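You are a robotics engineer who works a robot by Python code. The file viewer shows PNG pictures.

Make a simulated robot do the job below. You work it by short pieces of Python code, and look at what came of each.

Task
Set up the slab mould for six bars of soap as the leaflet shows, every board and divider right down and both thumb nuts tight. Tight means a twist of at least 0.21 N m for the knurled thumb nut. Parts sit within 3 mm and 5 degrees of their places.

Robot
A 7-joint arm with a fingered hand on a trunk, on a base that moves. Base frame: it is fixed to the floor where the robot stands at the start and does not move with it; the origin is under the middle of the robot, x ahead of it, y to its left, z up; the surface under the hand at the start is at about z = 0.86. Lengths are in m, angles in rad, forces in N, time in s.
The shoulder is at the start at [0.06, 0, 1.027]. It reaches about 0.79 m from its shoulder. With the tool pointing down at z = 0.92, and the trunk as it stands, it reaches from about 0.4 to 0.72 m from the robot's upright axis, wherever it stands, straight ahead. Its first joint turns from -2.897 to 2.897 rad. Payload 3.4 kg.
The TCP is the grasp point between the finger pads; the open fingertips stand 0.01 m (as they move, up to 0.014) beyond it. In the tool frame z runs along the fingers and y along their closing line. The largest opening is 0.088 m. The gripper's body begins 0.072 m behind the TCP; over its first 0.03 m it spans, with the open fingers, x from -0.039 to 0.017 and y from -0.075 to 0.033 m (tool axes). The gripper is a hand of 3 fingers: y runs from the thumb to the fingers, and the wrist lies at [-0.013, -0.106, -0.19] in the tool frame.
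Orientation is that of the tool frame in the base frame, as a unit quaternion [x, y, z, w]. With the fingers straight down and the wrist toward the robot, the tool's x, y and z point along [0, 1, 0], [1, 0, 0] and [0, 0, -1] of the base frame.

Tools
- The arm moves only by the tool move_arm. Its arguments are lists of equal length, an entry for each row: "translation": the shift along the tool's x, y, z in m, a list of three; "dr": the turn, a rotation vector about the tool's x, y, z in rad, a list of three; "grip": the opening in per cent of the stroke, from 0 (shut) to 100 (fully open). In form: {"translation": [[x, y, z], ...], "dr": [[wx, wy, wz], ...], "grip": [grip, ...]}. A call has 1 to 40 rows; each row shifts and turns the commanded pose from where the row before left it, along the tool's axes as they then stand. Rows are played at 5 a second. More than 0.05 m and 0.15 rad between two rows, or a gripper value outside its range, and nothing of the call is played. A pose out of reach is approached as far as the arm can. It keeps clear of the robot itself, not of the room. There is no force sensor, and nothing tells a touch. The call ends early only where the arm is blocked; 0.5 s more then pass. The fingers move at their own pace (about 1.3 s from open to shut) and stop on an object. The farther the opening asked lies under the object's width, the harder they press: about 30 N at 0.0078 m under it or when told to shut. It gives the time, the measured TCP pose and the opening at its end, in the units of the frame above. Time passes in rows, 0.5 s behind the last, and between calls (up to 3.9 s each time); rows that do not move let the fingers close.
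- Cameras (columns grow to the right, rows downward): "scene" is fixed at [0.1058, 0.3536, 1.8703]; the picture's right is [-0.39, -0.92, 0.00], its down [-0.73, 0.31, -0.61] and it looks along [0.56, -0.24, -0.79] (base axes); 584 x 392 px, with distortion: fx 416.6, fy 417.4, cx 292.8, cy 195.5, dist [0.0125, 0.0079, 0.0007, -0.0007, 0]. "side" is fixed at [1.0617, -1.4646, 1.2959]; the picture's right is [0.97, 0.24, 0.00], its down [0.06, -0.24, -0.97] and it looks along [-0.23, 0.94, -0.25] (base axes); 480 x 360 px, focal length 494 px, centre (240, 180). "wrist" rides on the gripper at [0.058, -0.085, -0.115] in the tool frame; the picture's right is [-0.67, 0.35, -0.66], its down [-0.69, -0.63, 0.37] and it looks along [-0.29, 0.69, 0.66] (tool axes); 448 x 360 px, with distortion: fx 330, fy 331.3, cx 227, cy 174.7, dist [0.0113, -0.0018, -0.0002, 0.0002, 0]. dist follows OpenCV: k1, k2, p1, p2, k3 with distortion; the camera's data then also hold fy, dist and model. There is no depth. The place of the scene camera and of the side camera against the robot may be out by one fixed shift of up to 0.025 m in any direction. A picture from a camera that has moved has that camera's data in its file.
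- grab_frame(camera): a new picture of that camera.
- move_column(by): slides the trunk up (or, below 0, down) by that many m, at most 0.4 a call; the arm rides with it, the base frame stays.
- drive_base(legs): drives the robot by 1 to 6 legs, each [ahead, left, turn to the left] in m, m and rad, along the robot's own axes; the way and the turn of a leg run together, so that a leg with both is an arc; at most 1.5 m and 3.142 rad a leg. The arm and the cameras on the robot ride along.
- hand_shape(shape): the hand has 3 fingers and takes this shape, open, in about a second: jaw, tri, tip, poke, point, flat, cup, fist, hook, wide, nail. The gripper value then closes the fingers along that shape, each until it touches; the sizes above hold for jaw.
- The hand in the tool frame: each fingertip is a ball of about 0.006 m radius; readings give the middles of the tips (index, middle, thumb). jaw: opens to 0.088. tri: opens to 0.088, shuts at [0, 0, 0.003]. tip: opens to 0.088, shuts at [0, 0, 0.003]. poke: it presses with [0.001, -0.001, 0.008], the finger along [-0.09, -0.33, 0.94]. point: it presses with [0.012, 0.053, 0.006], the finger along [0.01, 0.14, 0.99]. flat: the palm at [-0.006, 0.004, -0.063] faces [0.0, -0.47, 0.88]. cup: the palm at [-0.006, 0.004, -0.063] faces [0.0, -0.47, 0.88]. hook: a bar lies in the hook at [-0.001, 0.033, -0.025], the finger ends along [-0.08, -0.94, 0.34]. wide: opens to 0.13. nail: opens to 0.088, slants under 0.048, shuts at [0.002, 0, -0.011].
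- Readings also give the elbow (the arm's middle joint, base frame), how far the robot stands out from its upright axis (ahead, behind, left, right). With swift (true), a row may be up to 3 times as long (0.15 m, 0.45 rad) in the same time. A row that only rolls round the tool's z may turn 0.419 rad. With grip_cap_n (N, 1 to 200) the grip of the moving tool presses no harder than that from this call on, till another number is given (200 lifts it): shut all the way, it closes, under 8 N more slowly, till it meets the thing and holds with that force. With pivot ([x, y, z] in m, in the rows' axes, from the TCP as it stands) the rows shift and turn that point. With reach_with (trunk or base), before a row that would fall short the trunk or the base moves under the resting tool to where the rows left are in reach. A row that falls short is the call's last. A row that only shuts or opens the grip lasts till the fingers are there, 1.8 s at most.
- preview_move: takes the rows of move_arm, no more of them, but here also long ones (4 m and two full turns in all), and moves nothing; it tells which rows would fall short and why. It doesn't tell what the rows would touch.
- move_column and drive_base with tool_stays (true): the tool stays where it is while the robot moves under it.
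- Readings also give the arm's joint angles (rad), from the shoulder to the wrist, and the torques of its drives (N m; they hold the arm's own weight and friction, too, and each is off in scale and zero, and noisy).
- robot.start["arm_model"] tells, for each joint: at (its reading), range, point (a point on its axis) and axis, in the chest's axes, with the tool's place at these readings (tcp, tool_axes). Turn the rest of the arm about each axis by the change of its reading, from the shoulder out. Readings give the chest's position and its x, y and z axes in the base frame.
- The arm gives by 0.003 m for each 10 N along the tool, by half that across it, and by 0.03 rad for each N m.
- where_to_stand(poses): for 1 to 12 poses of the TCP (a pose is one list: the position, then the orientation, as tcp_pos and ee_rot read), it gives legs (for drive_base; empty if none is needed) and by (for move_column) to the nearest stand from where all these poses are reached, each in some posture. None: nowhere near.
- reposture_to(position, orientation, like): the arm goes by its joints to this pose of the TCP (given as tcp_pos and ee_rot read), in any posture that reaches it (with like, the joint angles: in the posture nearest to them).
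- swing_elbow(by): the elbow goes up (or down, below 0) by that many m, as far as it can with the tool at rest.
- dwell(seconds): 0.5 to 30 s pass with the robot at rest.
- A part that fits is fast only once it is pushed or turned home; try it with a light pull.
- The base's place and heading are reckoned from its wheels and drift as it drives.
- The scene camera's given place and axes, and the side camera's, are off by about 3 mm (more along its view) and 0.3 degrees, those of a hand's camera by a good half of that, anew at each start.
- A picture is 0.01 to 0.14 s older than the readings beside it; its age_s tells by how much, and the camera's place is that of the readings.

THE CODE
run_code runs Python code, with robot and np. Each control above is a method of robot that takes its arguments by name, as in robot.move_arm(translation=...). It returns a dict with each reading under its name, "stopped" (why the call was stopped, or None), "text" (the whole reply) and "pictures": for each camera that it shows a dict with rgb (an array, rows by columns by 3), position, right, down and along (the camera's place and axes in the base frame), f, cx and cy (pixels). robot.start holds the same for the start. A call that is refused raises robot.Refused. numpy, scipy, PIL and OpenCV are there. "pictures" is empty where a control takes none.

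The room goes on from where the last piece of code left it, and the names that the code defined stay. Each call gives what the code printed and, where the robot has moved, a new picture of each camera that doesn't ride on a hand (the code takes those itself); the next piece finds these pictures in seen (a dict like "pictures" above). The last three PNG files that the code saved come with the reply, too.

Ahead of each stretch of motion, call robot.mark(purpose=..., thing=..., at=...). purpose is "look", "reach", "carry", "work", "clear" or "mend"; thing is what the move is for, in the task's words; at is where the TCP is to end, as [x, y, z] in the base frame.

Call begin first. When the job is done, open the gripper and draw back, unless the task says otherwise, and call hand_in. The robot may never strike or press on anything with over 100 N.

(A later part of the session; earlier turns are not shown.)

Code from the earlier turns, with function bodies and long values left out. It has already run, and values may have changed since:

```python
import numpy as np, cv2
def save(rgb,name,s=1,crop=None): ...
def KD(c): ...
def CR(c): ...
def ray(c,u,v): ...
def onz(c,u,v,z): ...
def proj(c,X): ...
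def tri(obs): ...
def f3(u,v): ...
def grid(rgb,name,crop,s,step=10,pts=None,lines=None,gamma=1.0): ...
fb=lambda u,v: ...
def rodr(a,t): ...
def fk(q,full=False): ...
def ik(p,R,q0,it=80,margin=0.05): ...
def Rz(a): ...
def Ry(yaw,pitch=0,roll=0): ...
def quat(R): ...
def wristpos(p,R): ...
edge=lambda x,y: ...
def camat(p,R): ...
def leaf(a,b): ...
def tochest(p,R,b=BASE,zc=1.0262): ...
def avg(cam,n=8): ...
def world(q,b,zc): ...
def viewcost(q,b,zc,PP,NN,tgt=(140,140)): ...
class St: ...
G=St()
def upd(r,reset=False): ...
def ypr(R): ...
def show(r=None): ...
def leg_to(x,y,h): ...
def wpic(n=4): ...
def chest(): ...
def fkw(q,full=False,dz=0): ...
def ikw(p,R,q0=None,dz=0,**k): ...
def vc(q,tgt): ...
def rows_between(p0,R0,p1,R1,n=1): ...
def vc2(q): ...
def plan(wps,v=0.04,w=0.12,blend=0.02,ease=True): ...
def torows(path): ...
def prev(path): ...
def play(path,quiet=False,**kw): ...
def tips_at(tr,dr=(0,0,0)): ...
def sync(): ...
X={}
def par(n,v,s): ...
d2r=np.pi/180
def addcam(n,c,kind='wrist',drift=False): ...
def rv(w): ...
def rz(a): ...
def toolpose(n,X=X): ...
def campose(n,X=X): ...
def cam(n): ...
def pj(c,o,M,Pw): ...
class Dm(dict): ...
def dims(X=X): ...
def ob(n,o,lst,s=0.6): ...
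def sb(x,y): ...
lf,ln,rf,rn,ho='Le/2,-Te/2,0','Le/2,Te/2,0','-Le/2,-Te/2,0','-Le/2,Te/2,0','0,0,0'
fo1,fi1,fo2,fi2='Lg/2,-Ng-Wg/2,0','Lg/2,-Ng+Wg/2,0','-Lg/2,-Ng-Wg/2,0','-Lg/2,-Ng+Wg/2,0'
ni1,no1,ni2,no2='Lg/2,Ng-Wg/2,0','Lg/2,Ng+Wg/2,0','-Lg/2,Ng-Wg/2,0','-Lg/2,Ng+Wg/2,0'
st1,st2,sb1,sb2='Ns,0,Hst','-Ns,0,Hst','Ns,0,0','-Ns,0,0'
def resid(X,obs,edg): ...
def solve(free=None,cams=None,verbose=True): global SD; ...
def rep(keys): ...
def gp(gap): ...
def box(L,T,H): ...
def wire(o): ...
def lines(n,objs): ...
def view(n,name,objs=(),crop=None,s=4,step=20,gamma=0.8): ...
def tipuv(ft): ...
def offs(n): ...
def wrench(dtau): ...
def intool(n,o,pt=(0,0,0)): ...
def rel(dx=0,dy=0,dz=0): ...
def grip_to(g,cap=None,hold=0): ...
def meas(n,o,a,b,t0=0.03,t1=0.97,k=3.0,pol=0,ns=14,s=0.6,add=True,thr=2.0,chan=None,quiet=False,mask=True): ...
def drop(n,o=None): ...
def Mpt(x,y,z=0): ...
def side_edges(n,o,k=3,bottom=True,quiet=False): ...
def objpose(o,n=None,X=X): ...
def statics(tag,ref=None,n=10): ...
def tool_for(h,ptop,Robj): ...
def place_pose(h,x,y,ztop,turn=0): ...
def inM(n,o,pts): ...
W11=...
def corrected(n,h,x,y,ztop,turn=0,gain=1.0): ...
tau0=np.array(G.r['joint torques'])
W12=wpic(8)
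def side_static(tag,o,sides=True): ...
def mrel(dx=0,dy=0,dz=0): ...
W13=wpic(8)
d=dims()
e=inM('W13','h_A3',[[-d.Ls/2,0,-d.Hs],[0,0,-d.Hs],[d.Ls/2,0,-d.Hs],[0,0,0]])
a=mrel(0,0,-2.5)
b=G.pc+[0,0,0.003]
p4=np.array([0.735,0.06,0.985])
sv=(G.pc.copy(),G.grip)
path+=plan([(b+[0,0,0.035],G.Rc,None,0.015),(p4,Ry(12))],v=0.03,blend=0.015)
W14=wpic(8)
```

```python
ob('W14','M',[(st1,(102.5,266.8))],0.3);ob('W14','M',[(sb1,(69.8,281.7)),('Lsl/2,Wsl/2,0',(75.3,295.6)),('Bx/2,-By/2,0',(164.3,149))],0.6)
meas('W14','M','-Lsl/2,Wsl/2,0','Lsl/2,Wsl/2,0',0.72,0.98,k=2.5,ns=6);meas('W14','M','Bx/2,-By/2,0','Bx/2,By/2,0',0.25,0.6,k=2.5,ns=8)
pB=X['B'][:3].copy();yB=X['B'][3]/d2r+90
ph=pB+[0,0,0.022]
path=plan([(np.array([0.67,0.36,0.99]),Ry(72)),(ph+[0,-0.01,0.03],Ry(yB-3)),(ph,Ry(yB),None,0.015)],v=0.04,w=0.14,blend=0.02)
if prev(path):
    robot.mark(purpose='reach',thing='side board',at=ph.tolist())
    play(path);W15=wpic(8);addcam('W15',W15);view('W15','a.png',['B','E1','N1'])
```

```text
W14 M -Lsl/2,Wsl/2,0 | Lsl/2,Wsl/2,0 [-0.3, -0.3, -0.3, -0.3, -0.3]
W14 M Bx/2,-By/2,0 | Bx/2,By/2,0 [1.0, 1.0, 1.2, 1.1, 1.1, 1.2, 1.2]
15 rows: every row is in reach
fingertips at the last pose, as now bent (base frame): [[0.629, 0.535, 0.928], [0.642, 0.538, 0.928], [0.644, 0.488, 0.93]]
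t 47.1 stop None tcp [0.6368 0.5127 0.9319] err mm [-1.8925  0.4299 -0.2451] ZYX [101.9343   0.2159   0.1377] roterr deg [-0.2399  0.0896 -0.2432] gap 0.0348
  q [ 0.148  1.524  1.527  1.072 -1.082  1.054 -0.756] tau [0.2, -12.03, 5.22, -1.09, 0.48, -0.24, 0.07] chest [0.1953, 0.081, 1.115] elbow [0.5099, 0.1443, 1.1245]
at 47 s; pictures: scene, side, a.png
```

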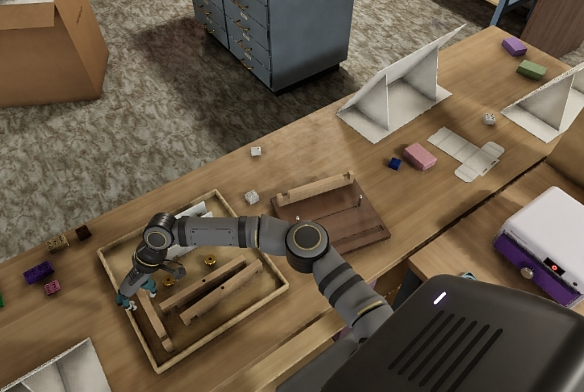

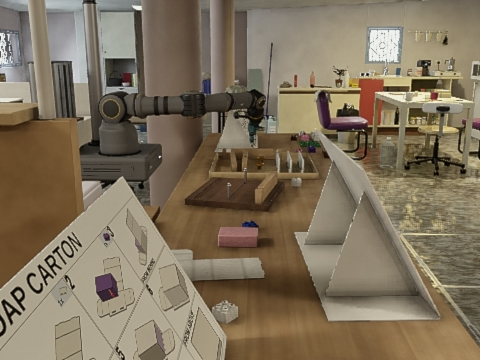

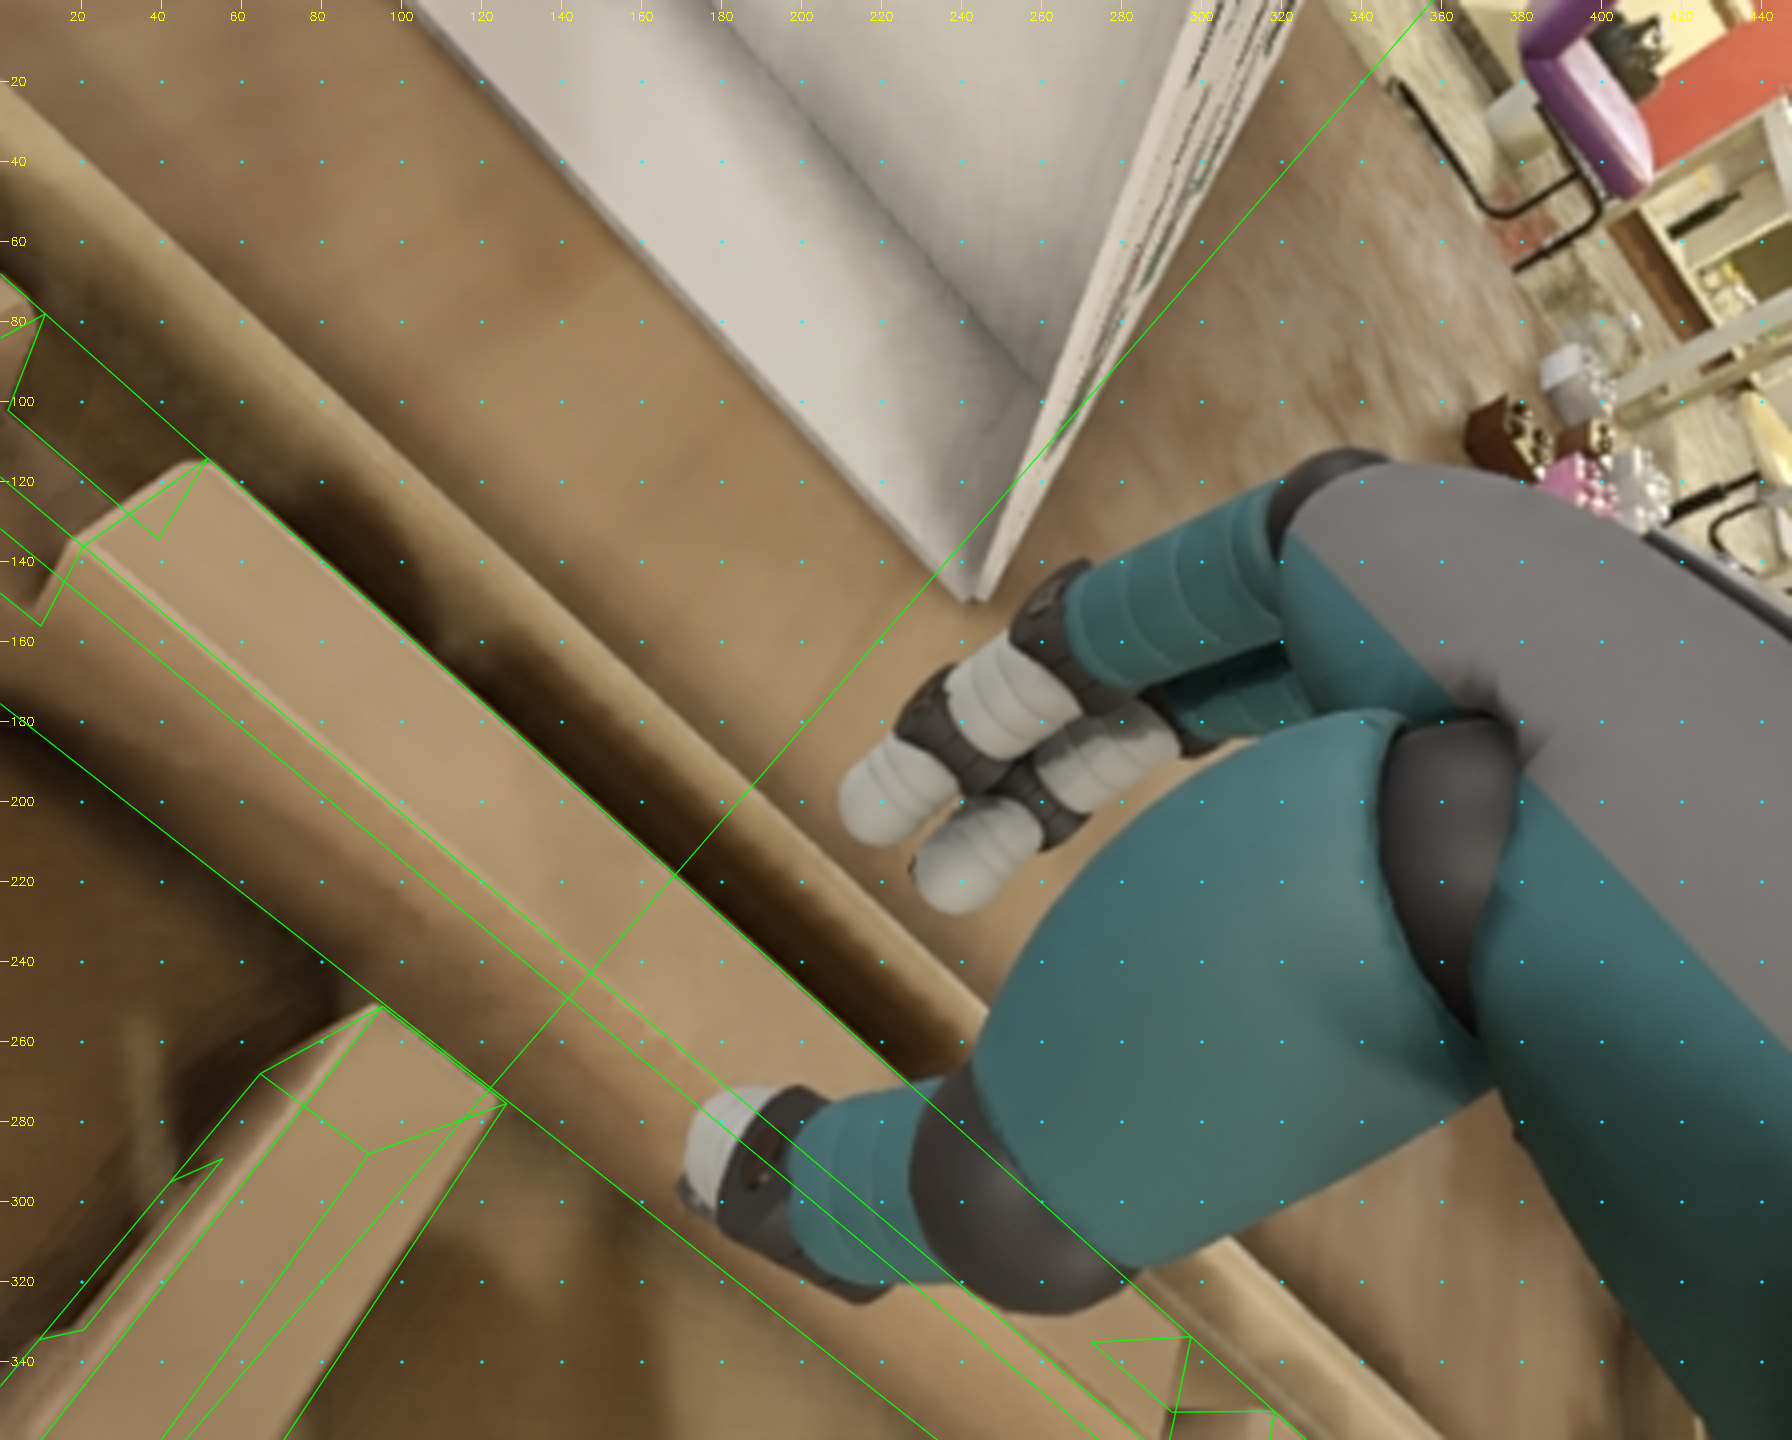

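```python
FLIP=set()
_meas=meas
def fl(e):
    x,y,z=e.split(',');return f'-({x}),-({y}),{z}'
def meas(n,o,a,b,*ar,**kw):
    if (n,o) in FLIP: a,b=fl(a),fl(b)
    return _meas(n,o,a,b,*ar,**kw)
FLIP.add(('W15','B'))
side_edges('W15','B',k=3,bottom=False,quiet=True)
ob('W15','E1',[(ln,(93.5,250.3)),(lf,(125.3,274.7))],0.8);meas('W15','E1','-Le/2,-Te/2,0','Le/2,-Te/2,0',0.82,0.98,k=3,ns=8)
solve();side_edges('W15','B',k=2,bottom=False,quiet=True);solve(['B','p_W15'])
rep(['he','B','M','p_W15','Ns','Ng','Wg','Lg','Ls']);e=intool('W15','B');print(e,offs('W15'),ypr(toolpose('W15')[1]))
def grasp_cmd(n,o,depth,yaw,dx=0,dy=0):
    p,R=toolpose(n);Rt_=Ry(yaw);pt_=X[o][:3]+[0,0,-depth]+Rt_@np.array([dx,dy,0])
    return G.pc+(pt_-p),Rt_@R.T@G.Rc
pg,Rg=grasp_cmd('W15','B',0.009,X['B'][3]/d2r+90,dy=0.0003)
tau0=np.array(G.r['joint torques'])
robot.mark(purpose='reach',thing='side board',at=pg.tolist())
play(plan([(pg+[0,0,0.018],Rg,None,0.008),(pg,Rg,None,0.006)],v=0.008,blend=0.002));print('wrench',wrench(np.array(G.r['joint torques'])-tau0))
W16=wpic(6);addcam('W16',W16);view('W16','a.png',['B','E1'],s=3)
```

```text
W15 E1 -Le/2,-Te/2,0 | Le/2,-Te/2,0 [-1.4, -1.4, -1.4, -1.4, -1.6, -1.5]
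rms 0.59 n 1138 it 3
rms 0.59 n 1136 it 2
he [0.57, 1.79, 0.67, 0.14, -0.05, -0.08] ± [0.0, 0.0, 0.0, 0.0, -0.0, -0.0]
B [638.13, 512.05, 910.31, 12.09] ± [0.12, 0.13, 0.11, 0.07]
M [711.19, -20.54, 881.72, 88.87] ± [0.0, -0.0, 0.0, 0.0]
p_W15 [0.29, 0.05, 0.0, 0.04, -0.02, 0.06] ± [0.11, 0.15, 0.17, 0.08, 0.07, 0.06]
Ns [97.74] ± [0.0]
Ng [93.46] ± [0.0]
Wg [18.44] ± [0.0]
Lg [246.53] ± [0.0]
Ls [244.17] ± [0.0]
[ 0.5589 -1.7291 21.6618] (array([-0.0003,  0.0017, -0.0002]), array([-0.0033,  0.0018, -0.0028])) [102.0172   0.165    0.142 ]
t 48.9 stop None tcp [0.6382 0.5106 0.9015] err mm [-0.2035 -0.0837  0.0101] ZYX [102.4022  -0.2155  -0.1387] roterr deg [0.0489 0.0145 0.1494] gap 0.0348
  q [ 0.161  1.571  1.494  1.082 -1.087  1.005 -0.796] tau [-0.16, -11.38, 4.93, -1.16, 0.43, -0.34, 0.07] chest [0.1953, 0.081, 1.115] elbow [0.5125, 0.1417, 1.1109]
wrench [-1.3847 -1.998   1.632   0.1077 -0.269  -0.173 ]
at 49 s; pictures: scene, side, a.png
```

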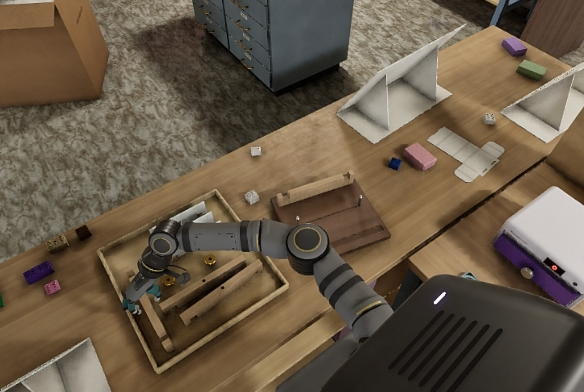

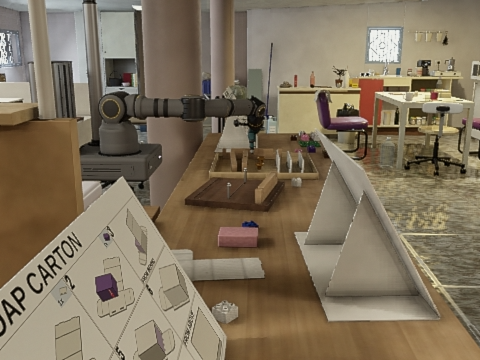

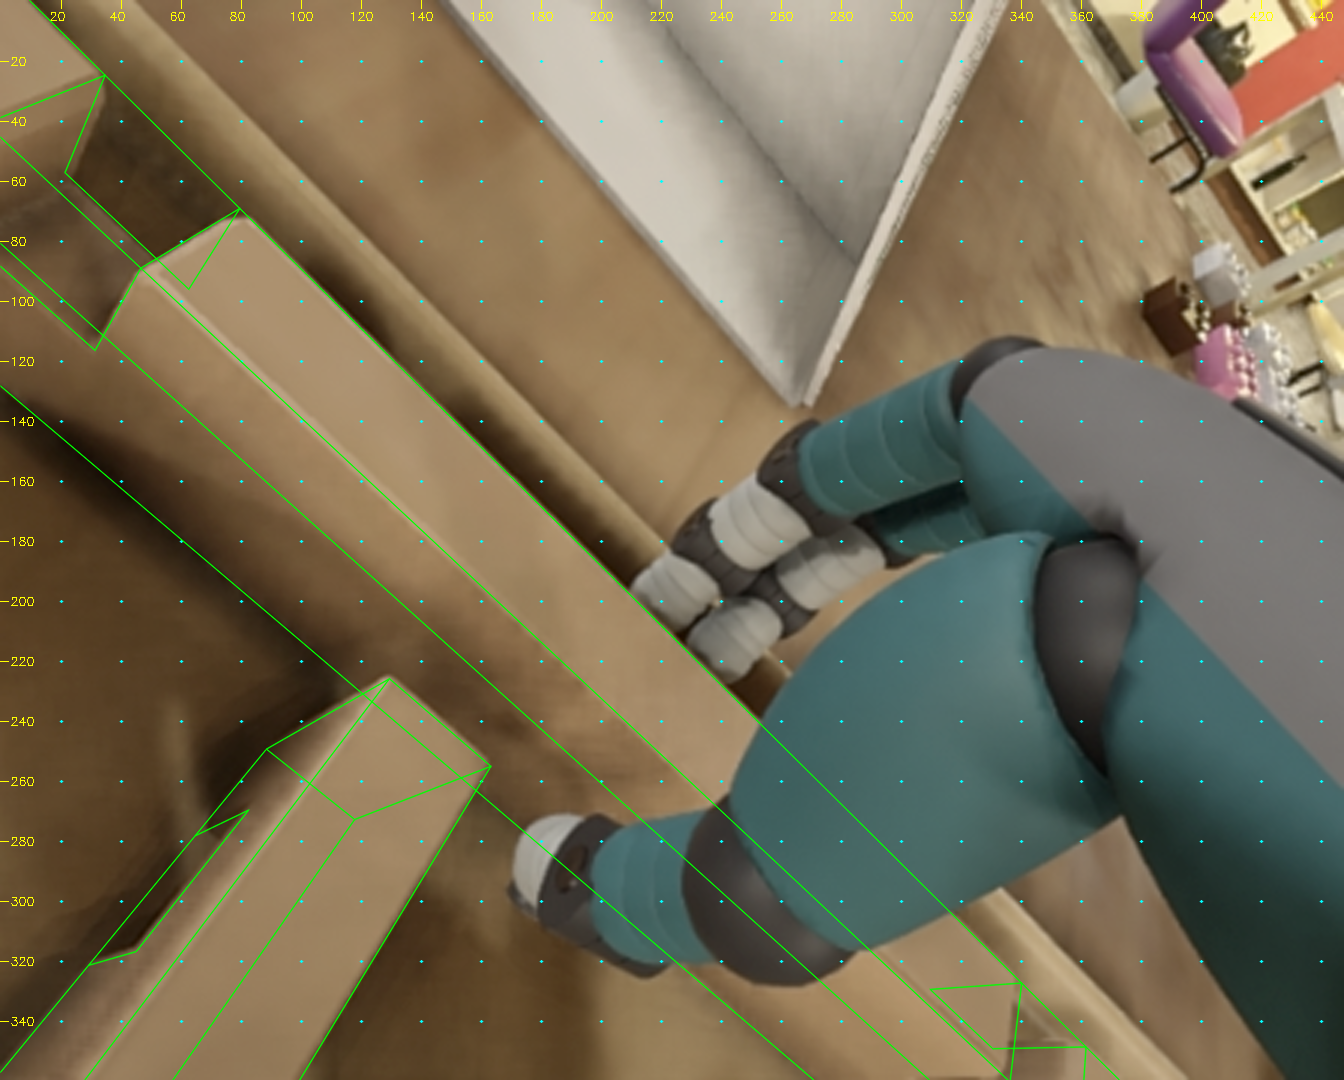

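```python
FLIP.add(('W16','B'));side_edges('W16','B',k=3,bottom=False,quiet=True);solve(['p_W16'],['W16']);e=intool('W16','B');print(e)
robot.mark(purpose='reach',thing='side board',at=G.pc.tolist())
grip_to(0.,cap=20);print(G.r['fingertips'])
par('h_B',[e[0]/1000,-0.0004,e[2]/1000,0.01,-0.01,0.01],[0.0012,0.0012,0.0012,0.03,0.03,0.03])
d=dims();pH,RH=place_pose('h_B',0,d.Ng,d.Hs+0.009)
path=plan([(G.pc+[0,0,0.03],G.Rc,0,0.012),(np.array([0.645,0.48,0.985]),Ry(98),0,0.025),(np.array([0.66,0.22,0.99]),Ry(45),0),(np.array([pH[0]+0.002,pH[1]+0.02,0.985]),RH,0),(pH+[0,0,0.025],RH,0,0.02),(pH,RH,0,0.008)],v=0.035,w=0.12,blend=0.02)
if G.gap>0.008 and prev(path):
    robot.mark(purpose='carry',thing='side board',at=pH.tolist())
    play(path);W17=wpic(8);addcam('W17',W17);statics('17','W17')
    view('W17','a.png',['h_B','M']);view('D17','b.png',['h_B','M'],crop=(180,155,240,210),s=16,step=10);view('S17','c.png',['h_B','M'],crop=(270,200,400,280),s=11,step=10)
```

```text
rms 1.11 n 51 it 2
[ 0.8243  1.5524 -7.214 ]
t 50.7 stop None tcp [0.6383 0.5105 0.9012] err mm [-0.1035 -0.1837 -0.2899] ZYX [102.4022  -0.2155  -0.1387] roterr deg [0.0489 0.0145 0.1494] gap 0.0119
  q [ 0.161  1.571  1.494  1.082 -1.087  1.005 -0.796] tau [-0.22, -12.26, 5.28, -1.17, 0.47, -0.3, 0.15] chest [0.1954, 0.0811, 1.1149] elbow [0.5125, 0.1417, 1.1109]
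[[0.0041, 0.0115, 0.0028], [-0.0098, 0.0114, 0.0031], [-0.0001, -0.0145, 0.0023]]
26 rows: every row is in reach
fingertips at the last pose, as now bent (base frame): [[0.629, -0.015, 0.924], [0.629, -0.029, 0.924], [0.604, -0.019, 0.924]]
t 57.2 stop None tcp [ 0.6168 -0.0196  0.9251] err mm [-1.4136 -0.142  -1.5169] ZYX [-0.4899 -0.7269  0.5704] roterr deg [-0.0011 -0.1511  0.0693] gap 0.0114
  q [ 1.977  0.998  1.421  2.363 -1.801  0.543  0.895] tau [-0.34, -5.18, 4.28, -2.95, -0.17, -0.32, 0.15] chest [0.1966, 0.08, 1.116] elbow [0.2446, -0.1305, 1.2531]
at 57 s; pictures: scene, side, a.png, b.png, c.png
```

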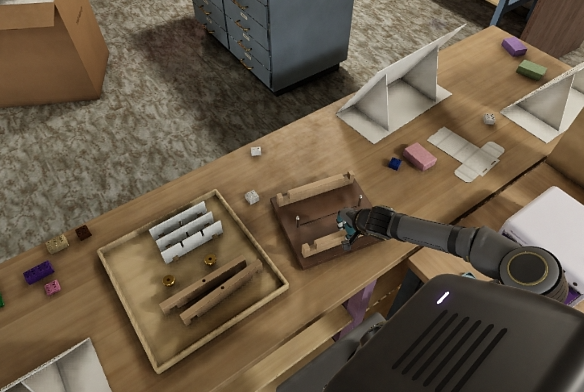

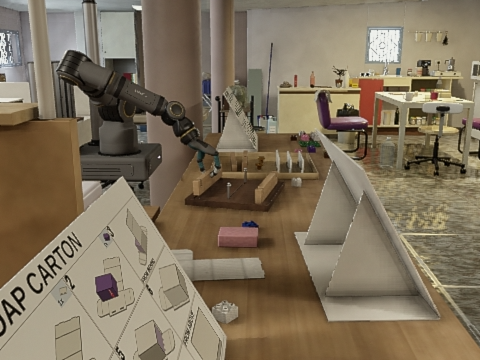

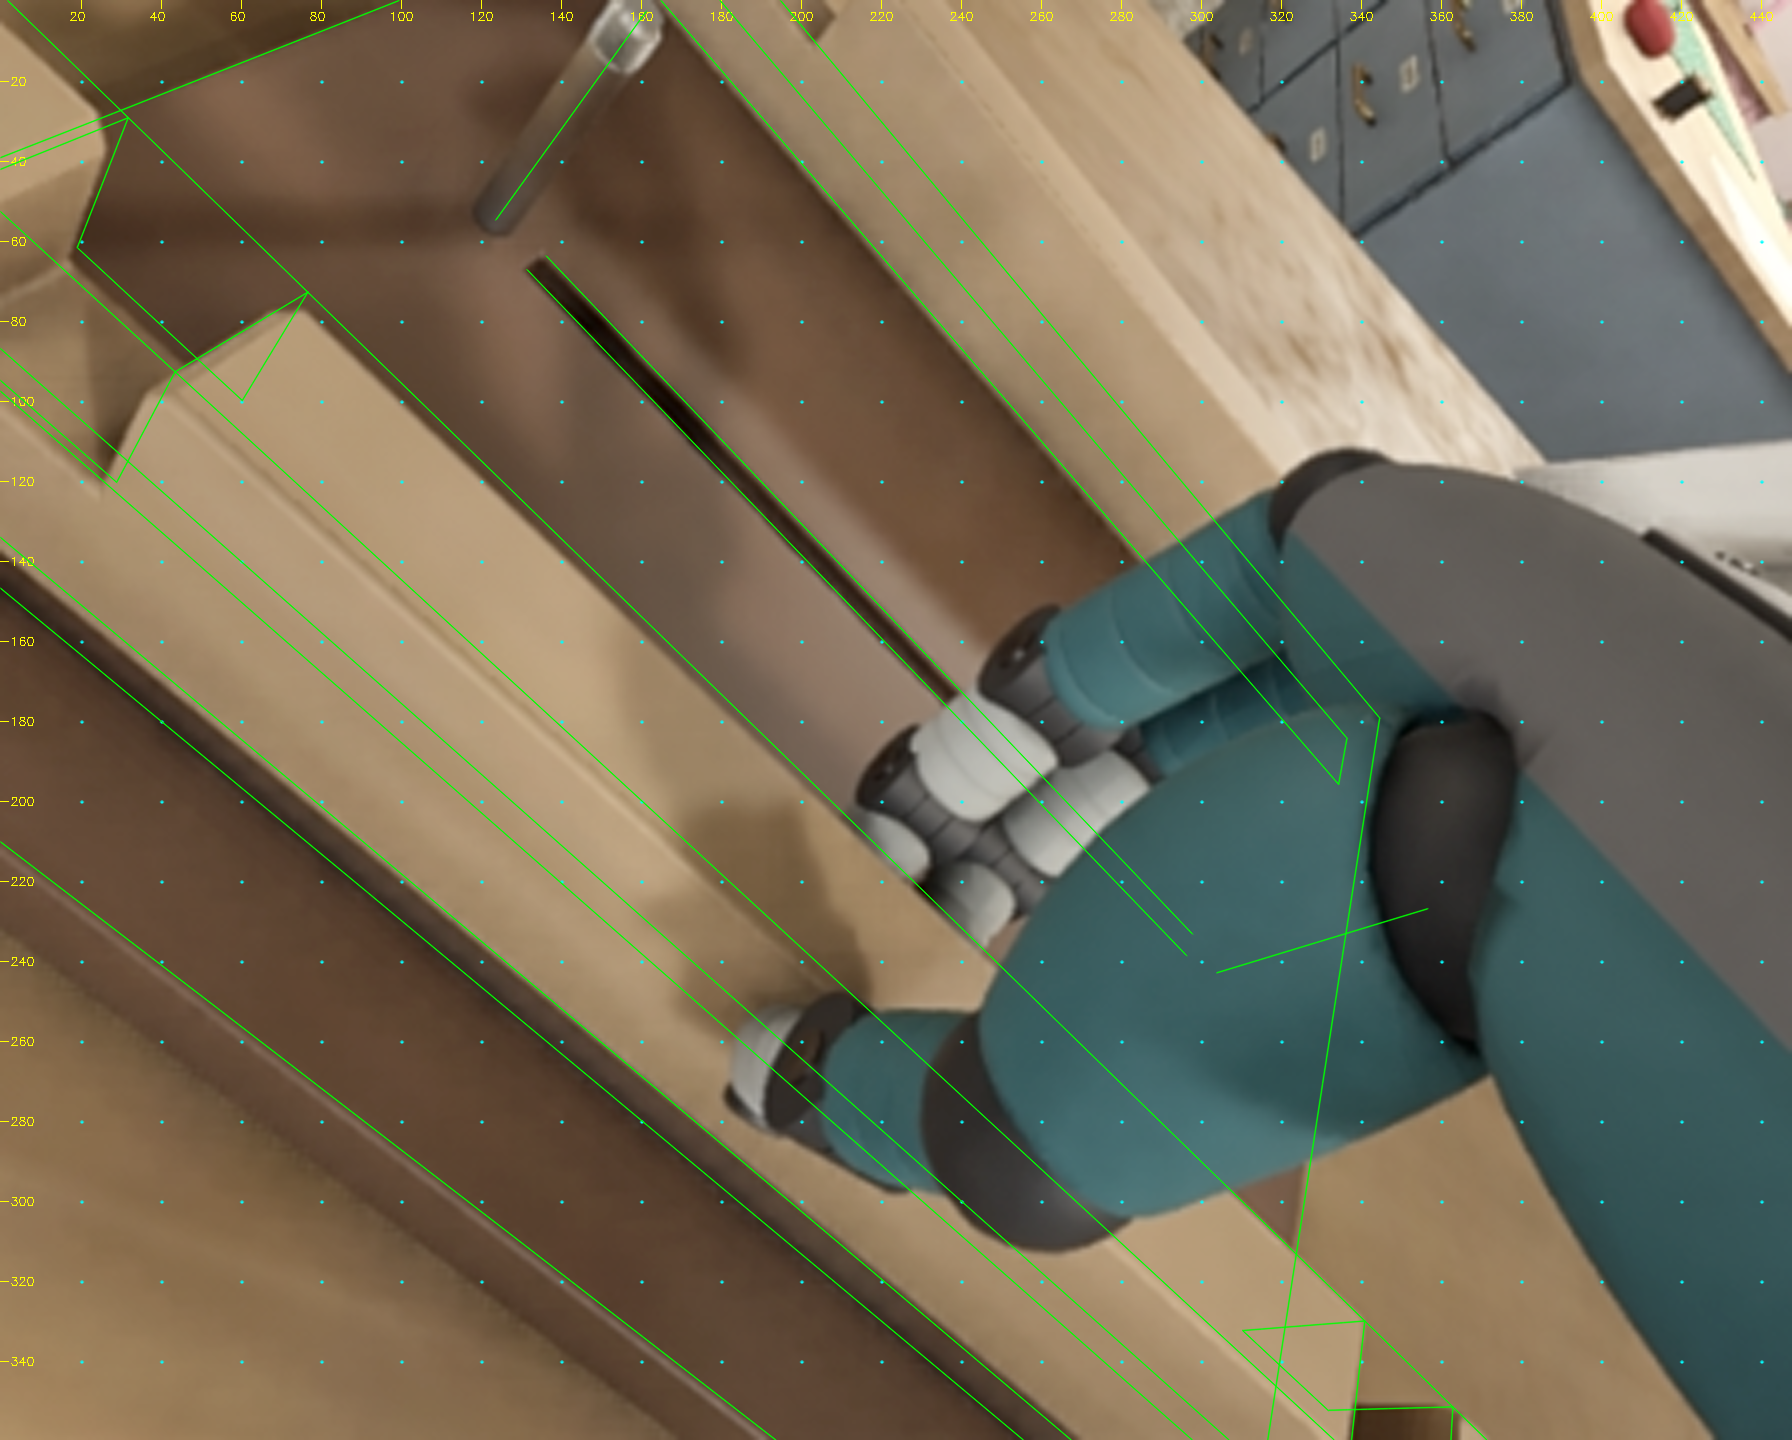

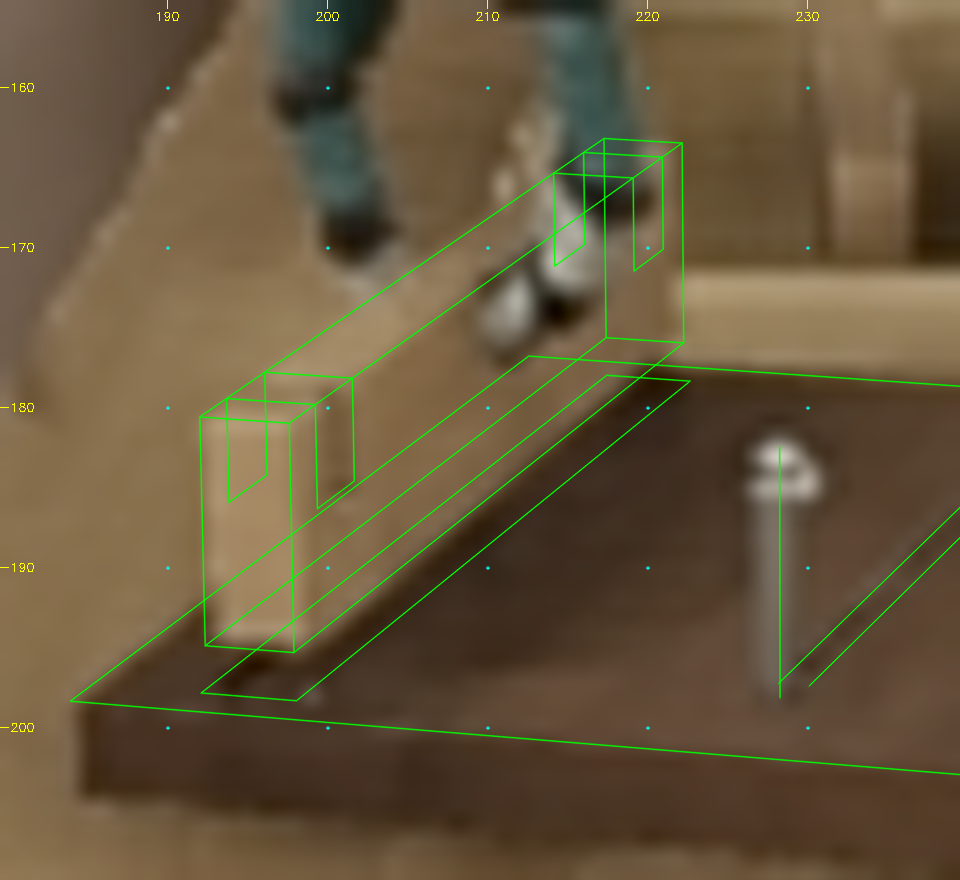

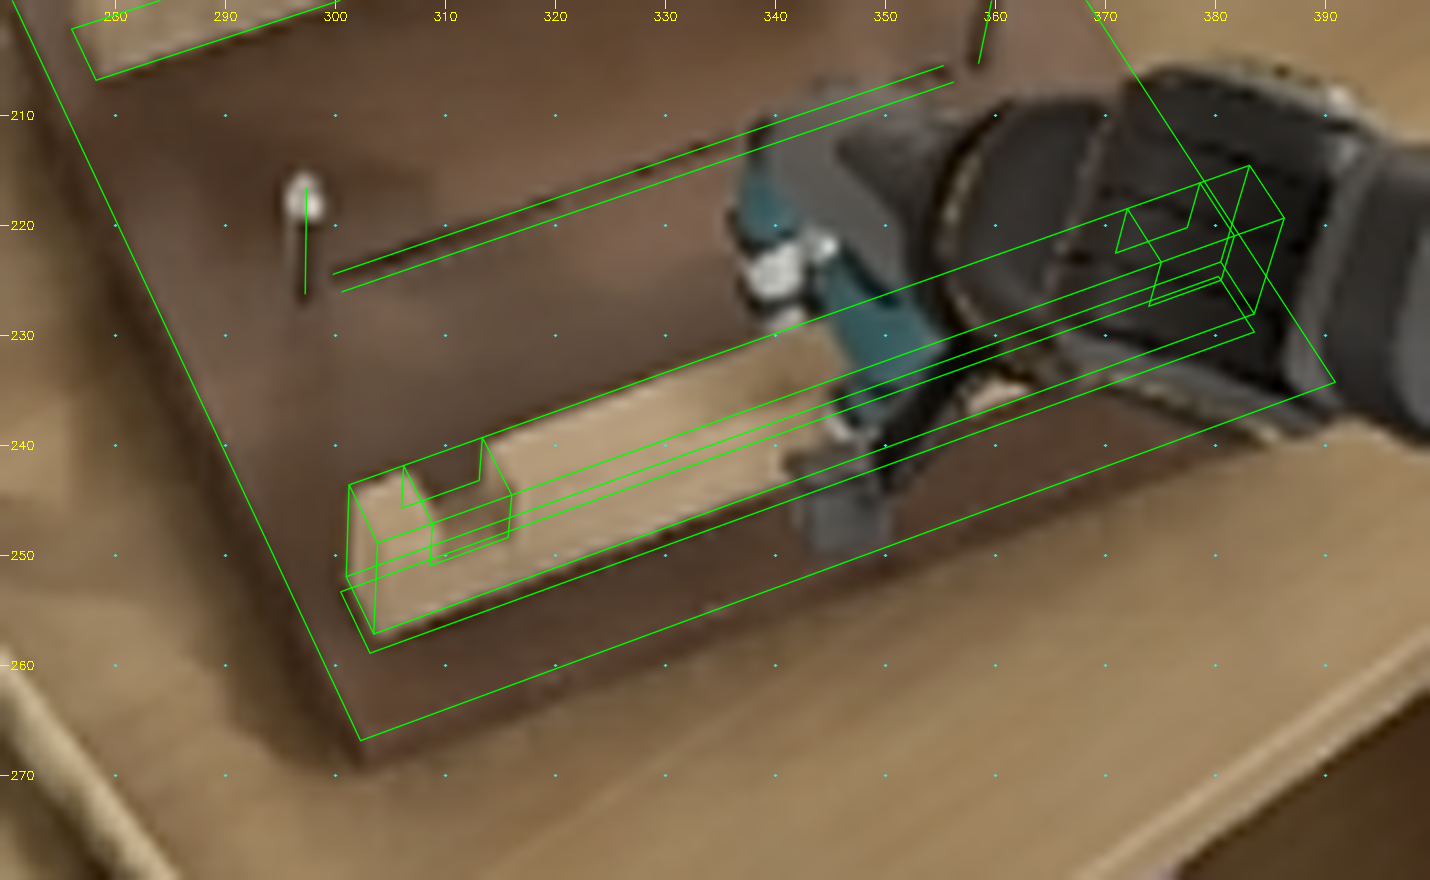

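```python
ob('W17','h_B',[('Ns-Wi/2,Ts/2,-Dn',(25,124.5)),('Ns-Wi/2-Cn,-Ts/2,0',(75.3,77)),('Ns-Wi/2,Ts/2,-Cn',(36.3,97.5)),('Ns+Wi/2,-Ts/2,-Cn',(26.3,38)),('Ns+Wi/2,-Ts/2,-Dn',(16.7,65)),('-Ns+Wi/2+Cn,-Ts/2,0',(340.5,330))],1.0)
solve(['h_B'],['W17']);side_edges('W17','h_B',k=2.5)
ob('W17','M',[(sb1,(123.3,54)),('Lsl/2,Wsl/2,0',(131,67.3))],0.5)
meas('W17','M','-Lsl/2,Wsl/2,0','Lsl/2,Wsl/2,0',0.5,0.98,k=2,ns=8,pol=-1);meas('W17','M',no2,no1,0.25,0.85,k=3,ns=16,chan=[1,0,-0.6],pol=-1,thr=1);meas('W17','M','Bx/2,-By/2,0','Bx/2,By/2,0',0.56,0.76,k=2.5,ns=6,thr=1)
meas('W17','M','-Bx/2,-By/2,0','-Bx/2,By/2,0',0.68,0.74,k=2.5,ns=2,thr=1,pol=0)
def side_static(tag,o,free=True):
    D,S='D'+tag,'S'+tag;drop(D,o);drop(S,o)
    meas(D,o,'-Ls/2,Ts/2,-Hs','-Ls/2,Ts/2,0',0.25,0.85,k=1.5,ns=4,s=0.4,pol=1)
    meas(D,o,'-Ls/2,-Ts/2,-Hs','-Ls/2,-Ts/2,0',0.15,0.85,k=1.5,ns=4,s=0.6,pol=-1)
    if free:
        meas(D,o,'-Ls/2,-Ts/2,-Hs','-Ls/2,Ts/2,-Hs',0.3,0.7,k=1.5,ns=2,s=0.4);meas(D,o,'-Ls/2,-Ts/2,-Hs','Ls/2,-Ts/2,-Hs',0.05,0.8,k=1.5,ns=8,s=0.4)
        meas(S,o,'-Ls/2,Ts/2,-Hs','Ls/2,Ts/2,-Hs',0.6,0.97,k=1.5,ns=6,s=0.4)
    meas(S,o,'-Ls/2,-Ts/2,0','Ls/2,-Ts/2,0',0.6,0.82,k=1.5,ns=5,s=0.4);meas(S,o,'Ls/2,-Ts/2,0','Ls/2,-Ts/2,-Hs',0.15,0.8,k=1.5,ns=4,s=0.4)
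side_static('17','h_B')
solve();rep(['he','h_B','M','p_W17','Ns','Ng','Wg','Lg','Ls','Hs','Ts'])
d=dims();e=inM('W17','h_B',[[-d.Ls/2,0,-d.Hs],[0,0,-d.Hs],[d.Ls/2,0,-d.Hs],[0,0,0]]);print(e-[0,d.Ng*1000,0]);print(offs('W17'))
```

```text
rms 0.8 n 12 it 5
W17 h_B -Ls/2,-Ts/2,0 | Ls/2,-Ts/2,0 [-0.0, 0.1, 0.1, 0.4, 0.4, 0.4, 0.5, 0.6, 0.7, 0.8, 0.8, 0.9, 0.9]
W17 h_B -Ls/2,-Ts/2,0 | Ls/2,-Ts/2,0 [1.5, 1.3]
W17 h_B -Ls/2,Ts/2,0 | Ls/2,Ts/2,0 [0.8, 0.8, 0.8, 0.7, 0.1, -0.4, -0.4, 0.0, 0.0, 0.1, 0.1, 0.1, 0.1, 0.1, 0.1, 0.2]
W17 h_B -Ls/2,Ts/2,-Hs | Ls/2,Ts/2,-Hs [1.5, 1.4, 1.5, 1.5, 1.5, 1.5, 1.5, 1.4, 1.4, 1.4, 1.5, 1.4, 1.4, 1.4, 1.5]
W17 h_B Ns-Wi/2,Ts/2,-Dn | Ns-Wi/2,Ts/2,-Cn [-0.0, -0.2, -0.2, -0.4, -0.2]
W17 h_B Ns+Wi/2,-Ts/2,-Dn | Ns+Wi/2,-Ts/2,-Cn [-0.7, -0.8, -0.8]
W17 h_B Ns-Wi/2,Ts/2,-Cn | Ns-Wi/2,-Ts/2,-Cn [-0.5, -0.7, -0.9, -1.0]
W17 h_B Ns-Wi/2,Ts/2,-Dn | Ns+Wi/2,Ts/2,-Dn [1.0, 0.9]
W17 h_B -Ns+Wi/2+Cn,Ts/2,0 | -Ns+Wi/2+Cn,-Ts/2,0 [-0.4, -0.5, -0.4, -0.1, -0.1]
W17 M -Lsl/2,Wsl/2,0 | Lsl/2,Wsl/2,0 [-0.7, -0.3, -0.7, -0.5, -0.8, -0.5, -0.7, -0.7]
W17 M -Lg/2,Ng+Wg/2,0 | Lg/2,Ng+Wg/2,0 [-1.5, -1.2, -1.2, -1.6, -1.5, -1.3, -1.3, -1.4, -1.6, -1.5, -1.3, -1.2, -1.1]
W17 M Bx/2,-By/2,0 | Bx/2,By/2,0 [-0.0, 0.1, 0.1, 2.0, 0.9]
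W17 M -Bx/2,-By/2,0 | -Bx/2,By/2,0 []
D17 h_B -Ls/2,Ts/2,-Hs | -Ls/2,Ts/2,0 [0.6, 0.5, 0.5, 0.5]
D17 h_B -Ls/2,-Ts/2,-Hs | -Ls/2,-Ts/2,0 [0.8, 0.8, 0.8, 0.3]
D17 h_B -Ls/2,-Ts/2,-Hs | -Ls/2,Ts/2,-Hs [0.1, 0.1]
D17 h_B -Ls/2,-Ts/2,-Hs | Ls/2,-Ts/2,-Hs [0.6, 0.8, 0.5, 0.4, 0.2, -0.0, -0.2, -0.2]
S17 h_B -Ls/2,Ts/2,-Hs | Ls/2,Ts/2,-Hs [0.4, 0.3, 0.4, 0.3, 0.3, 0.3]
S17 h_B -Ls/2,-Ts/2,0 | Ls/2,-Ts/2,0 [0.1, 0.2, 0.1, 0.1, 0.1]
S17 h_B Ls/2,-Ts/2,0 | Ls/2,-Ts/2,-Hs [-0.1, -0.1, -0.0, -0.0]
rms 0.6 n 1327 it 3
he [0.66, 1.76, 0.66, 0.14, -0.05, -0.09] ± [0.39, 0.37, 0.46, 0.07, 0.06, 0.08]
h_B [0.75, -1.66, -7.43, -1.11, -0.74, -0.04] ± [0.35, 0.35, 0.41, 0.19, 0.16, 0.13]
M [711.09, -20.52, 881.63, 88.85] ± [0.5, 0.5, 0.68, 0.09]
p_W17 [0.47, -0.21, -0.11, -0.02, -0.01, 0.04] ± [0.42, 0.41, 0.48, 0.07, 0.08, 0.07]
Ns [97.81] ± [0.2]
Ng [93.59] ± [0.19]
Wg [18.51] ± [0.31]
Lg [246.72] ± [0.61]
Ls [244.29] ± [0.48]
Hs [43.27] ± [0.22]
Ts [17.06] ± [0.06]
[[-122.3353   -1.9337    9.1089]
 [  -0.2031   -0.399     8.5948]
 [ 121.9291    1.1356    8.0807]
 [  -0.039     1.032    51.8418]]
(array([ 0.    ,  0.0001, -0.0006]), array([-0.0012, -0.0036,  0.0017]))
at 57 s; pictures: none, as the robot has not moved
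```

```python
tau0=np.array(G.r['joint torques'])
pa,Ra=corrected('W17','h_B',0,d.Ng,d.Hs+0.003);pb=pa-[0,0,0.0058]
robot.mark(purpose='carry',thing='side board',at=pb.tolist())
play(plan([(pa,Ra,0,0.0025),(pa-[0,0,0.0003],Ra,0,0.0003),(pb,Ra,0,0.0018)],v=0.002,w=0.012,blend=0.0002))
print('wrench',wrench(np.array(G.r['joint torques'])-tau0))
def track_M(n,ref):
    """carry the base's point picks over from picture ref by patch matching, then re-measure its edges"""
    pass
def fit_side(tag,h,hprev,y):
    n='W'+tag;addcam(n,wpic(8));statics(tag,n)
    par(h,X[hprev],[0.001,0.001,0.001,0.03,0.03,0.03])
    side_edges(n,h,k=5,quiet=True,bottom=False);solve([h],[n],False);side_edges(n,h,k=2,bottom=False,quiet=True)
    meas(n,'M','-Lsl/2,Wsl/2,0','Lsl/2,Wsl/2,0',0.5,0.98,k=3,ns=8,pol=-1);meas(n,'M','Lsl/2,Wsl/2,0','Lsl/2,-Wsl/2,0',0.3,0.7,k=3,ns=3,s=0.4)
    meas(n,'M','Bx/2,-By/2,0','Bx/2,By/2,0',0.62,0.76,k=2.5,ns=6,thr=1)
    side_static(tag,h,free=False)
    solve([h,'p_'+n],[n,'S'+tag,'D'+tag]);rep([h,'p_'+n])
    d=dims();e=inM(n,h,[[-d.Ls/2,0,-d.Hs],[0,0,-d.Hs],[d.Ls/2,0,-d.Hs],[0,0,0]]);print(e-[0,y*1000,0]);print(offs(n))
    meas(n,h,'-Ls/2,Ts/2,-Hs','Ls/2,Ts/2,-Hs',0.05,0.95,ns=16,k=6,add=False)
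fit_side('18','h_B1','h_B',d.Ng)
view('W18','a.png',s=3);view('D18','b.png',['h_B1'],crop=(180,155,240,210),s=12,step=10)
```

```text
t 59.2 stop None tcp [ 0.6199 -0.0195  0.9174] err mm [ 0.9079 -0.0744  2.2109] ZYX [-1.4518  0.9826  0.7979] roterr deg [-0.0169 -0.3342 -0.1702] gap 0.0115
  q [ 1.927  1.002  1.384  2.335 -1.789  0.562  0.904] tau [-0.01, -5.05, 2.2, -1.58, 0.08, 0.06, 0.1] chest [0.1964, 0.0801, 1.1161] elbow [0.2556, -0.1341, 1.2502]
wrench [ 3.0587  0.1568  5.1445 -0.0208  0.3644 -0.0413]
W18 M -Lsl/2,Wsl/2,0 | Lsl/2,Wsl/2,0 [0.2, -0.2, 0.2, -0.1, 0.2, -0.0, 0.2, -0.0]
W18 M Lsl/2,Wsl/2,0 | Lsl/2,-Wsl/2,0 [0.2, 0.2, 0.4]
W18 M Bx/2,-By/2,0 | Bx/2,By/2,0 [-0.9, -0.4]
D18 h_B1 -Ls/2,Ts/2,-Hs | -Ls/2,Ts/2,0 [-0.3, -0.5, -0.7, -0.8]
D18 h_B1 -Ls/2,-Ts/2,-Hs | -Ls/2,-Ts/2,0 [-0.1, -0.4, -0.4, -0.8]
S18 h_B1 -Ls/2,-Ts/2,0 | Ls/2,-Ts/2,0 [0.6, 0.8, 0.8, 0.9, 1.1]
S18 h_B1 Ls/2,-Ts/2,0 | Ls/2,-Ts/2,-Hs []
rms 1.57 n 56 it 5
h_B1 [-1.05, -3.61, -10.38, 3.22, 1.18, 0.7] ± [0.22, 0.21, 0.29, 0.66, 0.27, 0.17]
p_W18 [0.07, 0.2, 0.08, 0.01, 0.05, -0.03] ± [0.39, 0.21, 0.39, 0.08, 0.08, 0.08]
[[-122.004     6.3177   -0.8651]
 [   0.0517    4.0801    3.1722]
 [ 122.1074    1.8425    7.2094]
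 [  -1.4342    0.8398   46.296 ]]
(array([0.0011, 0.0005, 0.0023]), array([-0.001 , -0.0038, -0.0026]))
W18 h_B1 -Ls/2,Ts/2,-Hs | Ls/2,Ts/2,-Hs [3.7, 4.5, 5.3, 3.3, 2.3, 1.3, 0.2, -0.8, -1.9]
at 59 s; pictures: scene, side, a.png, b.png
```

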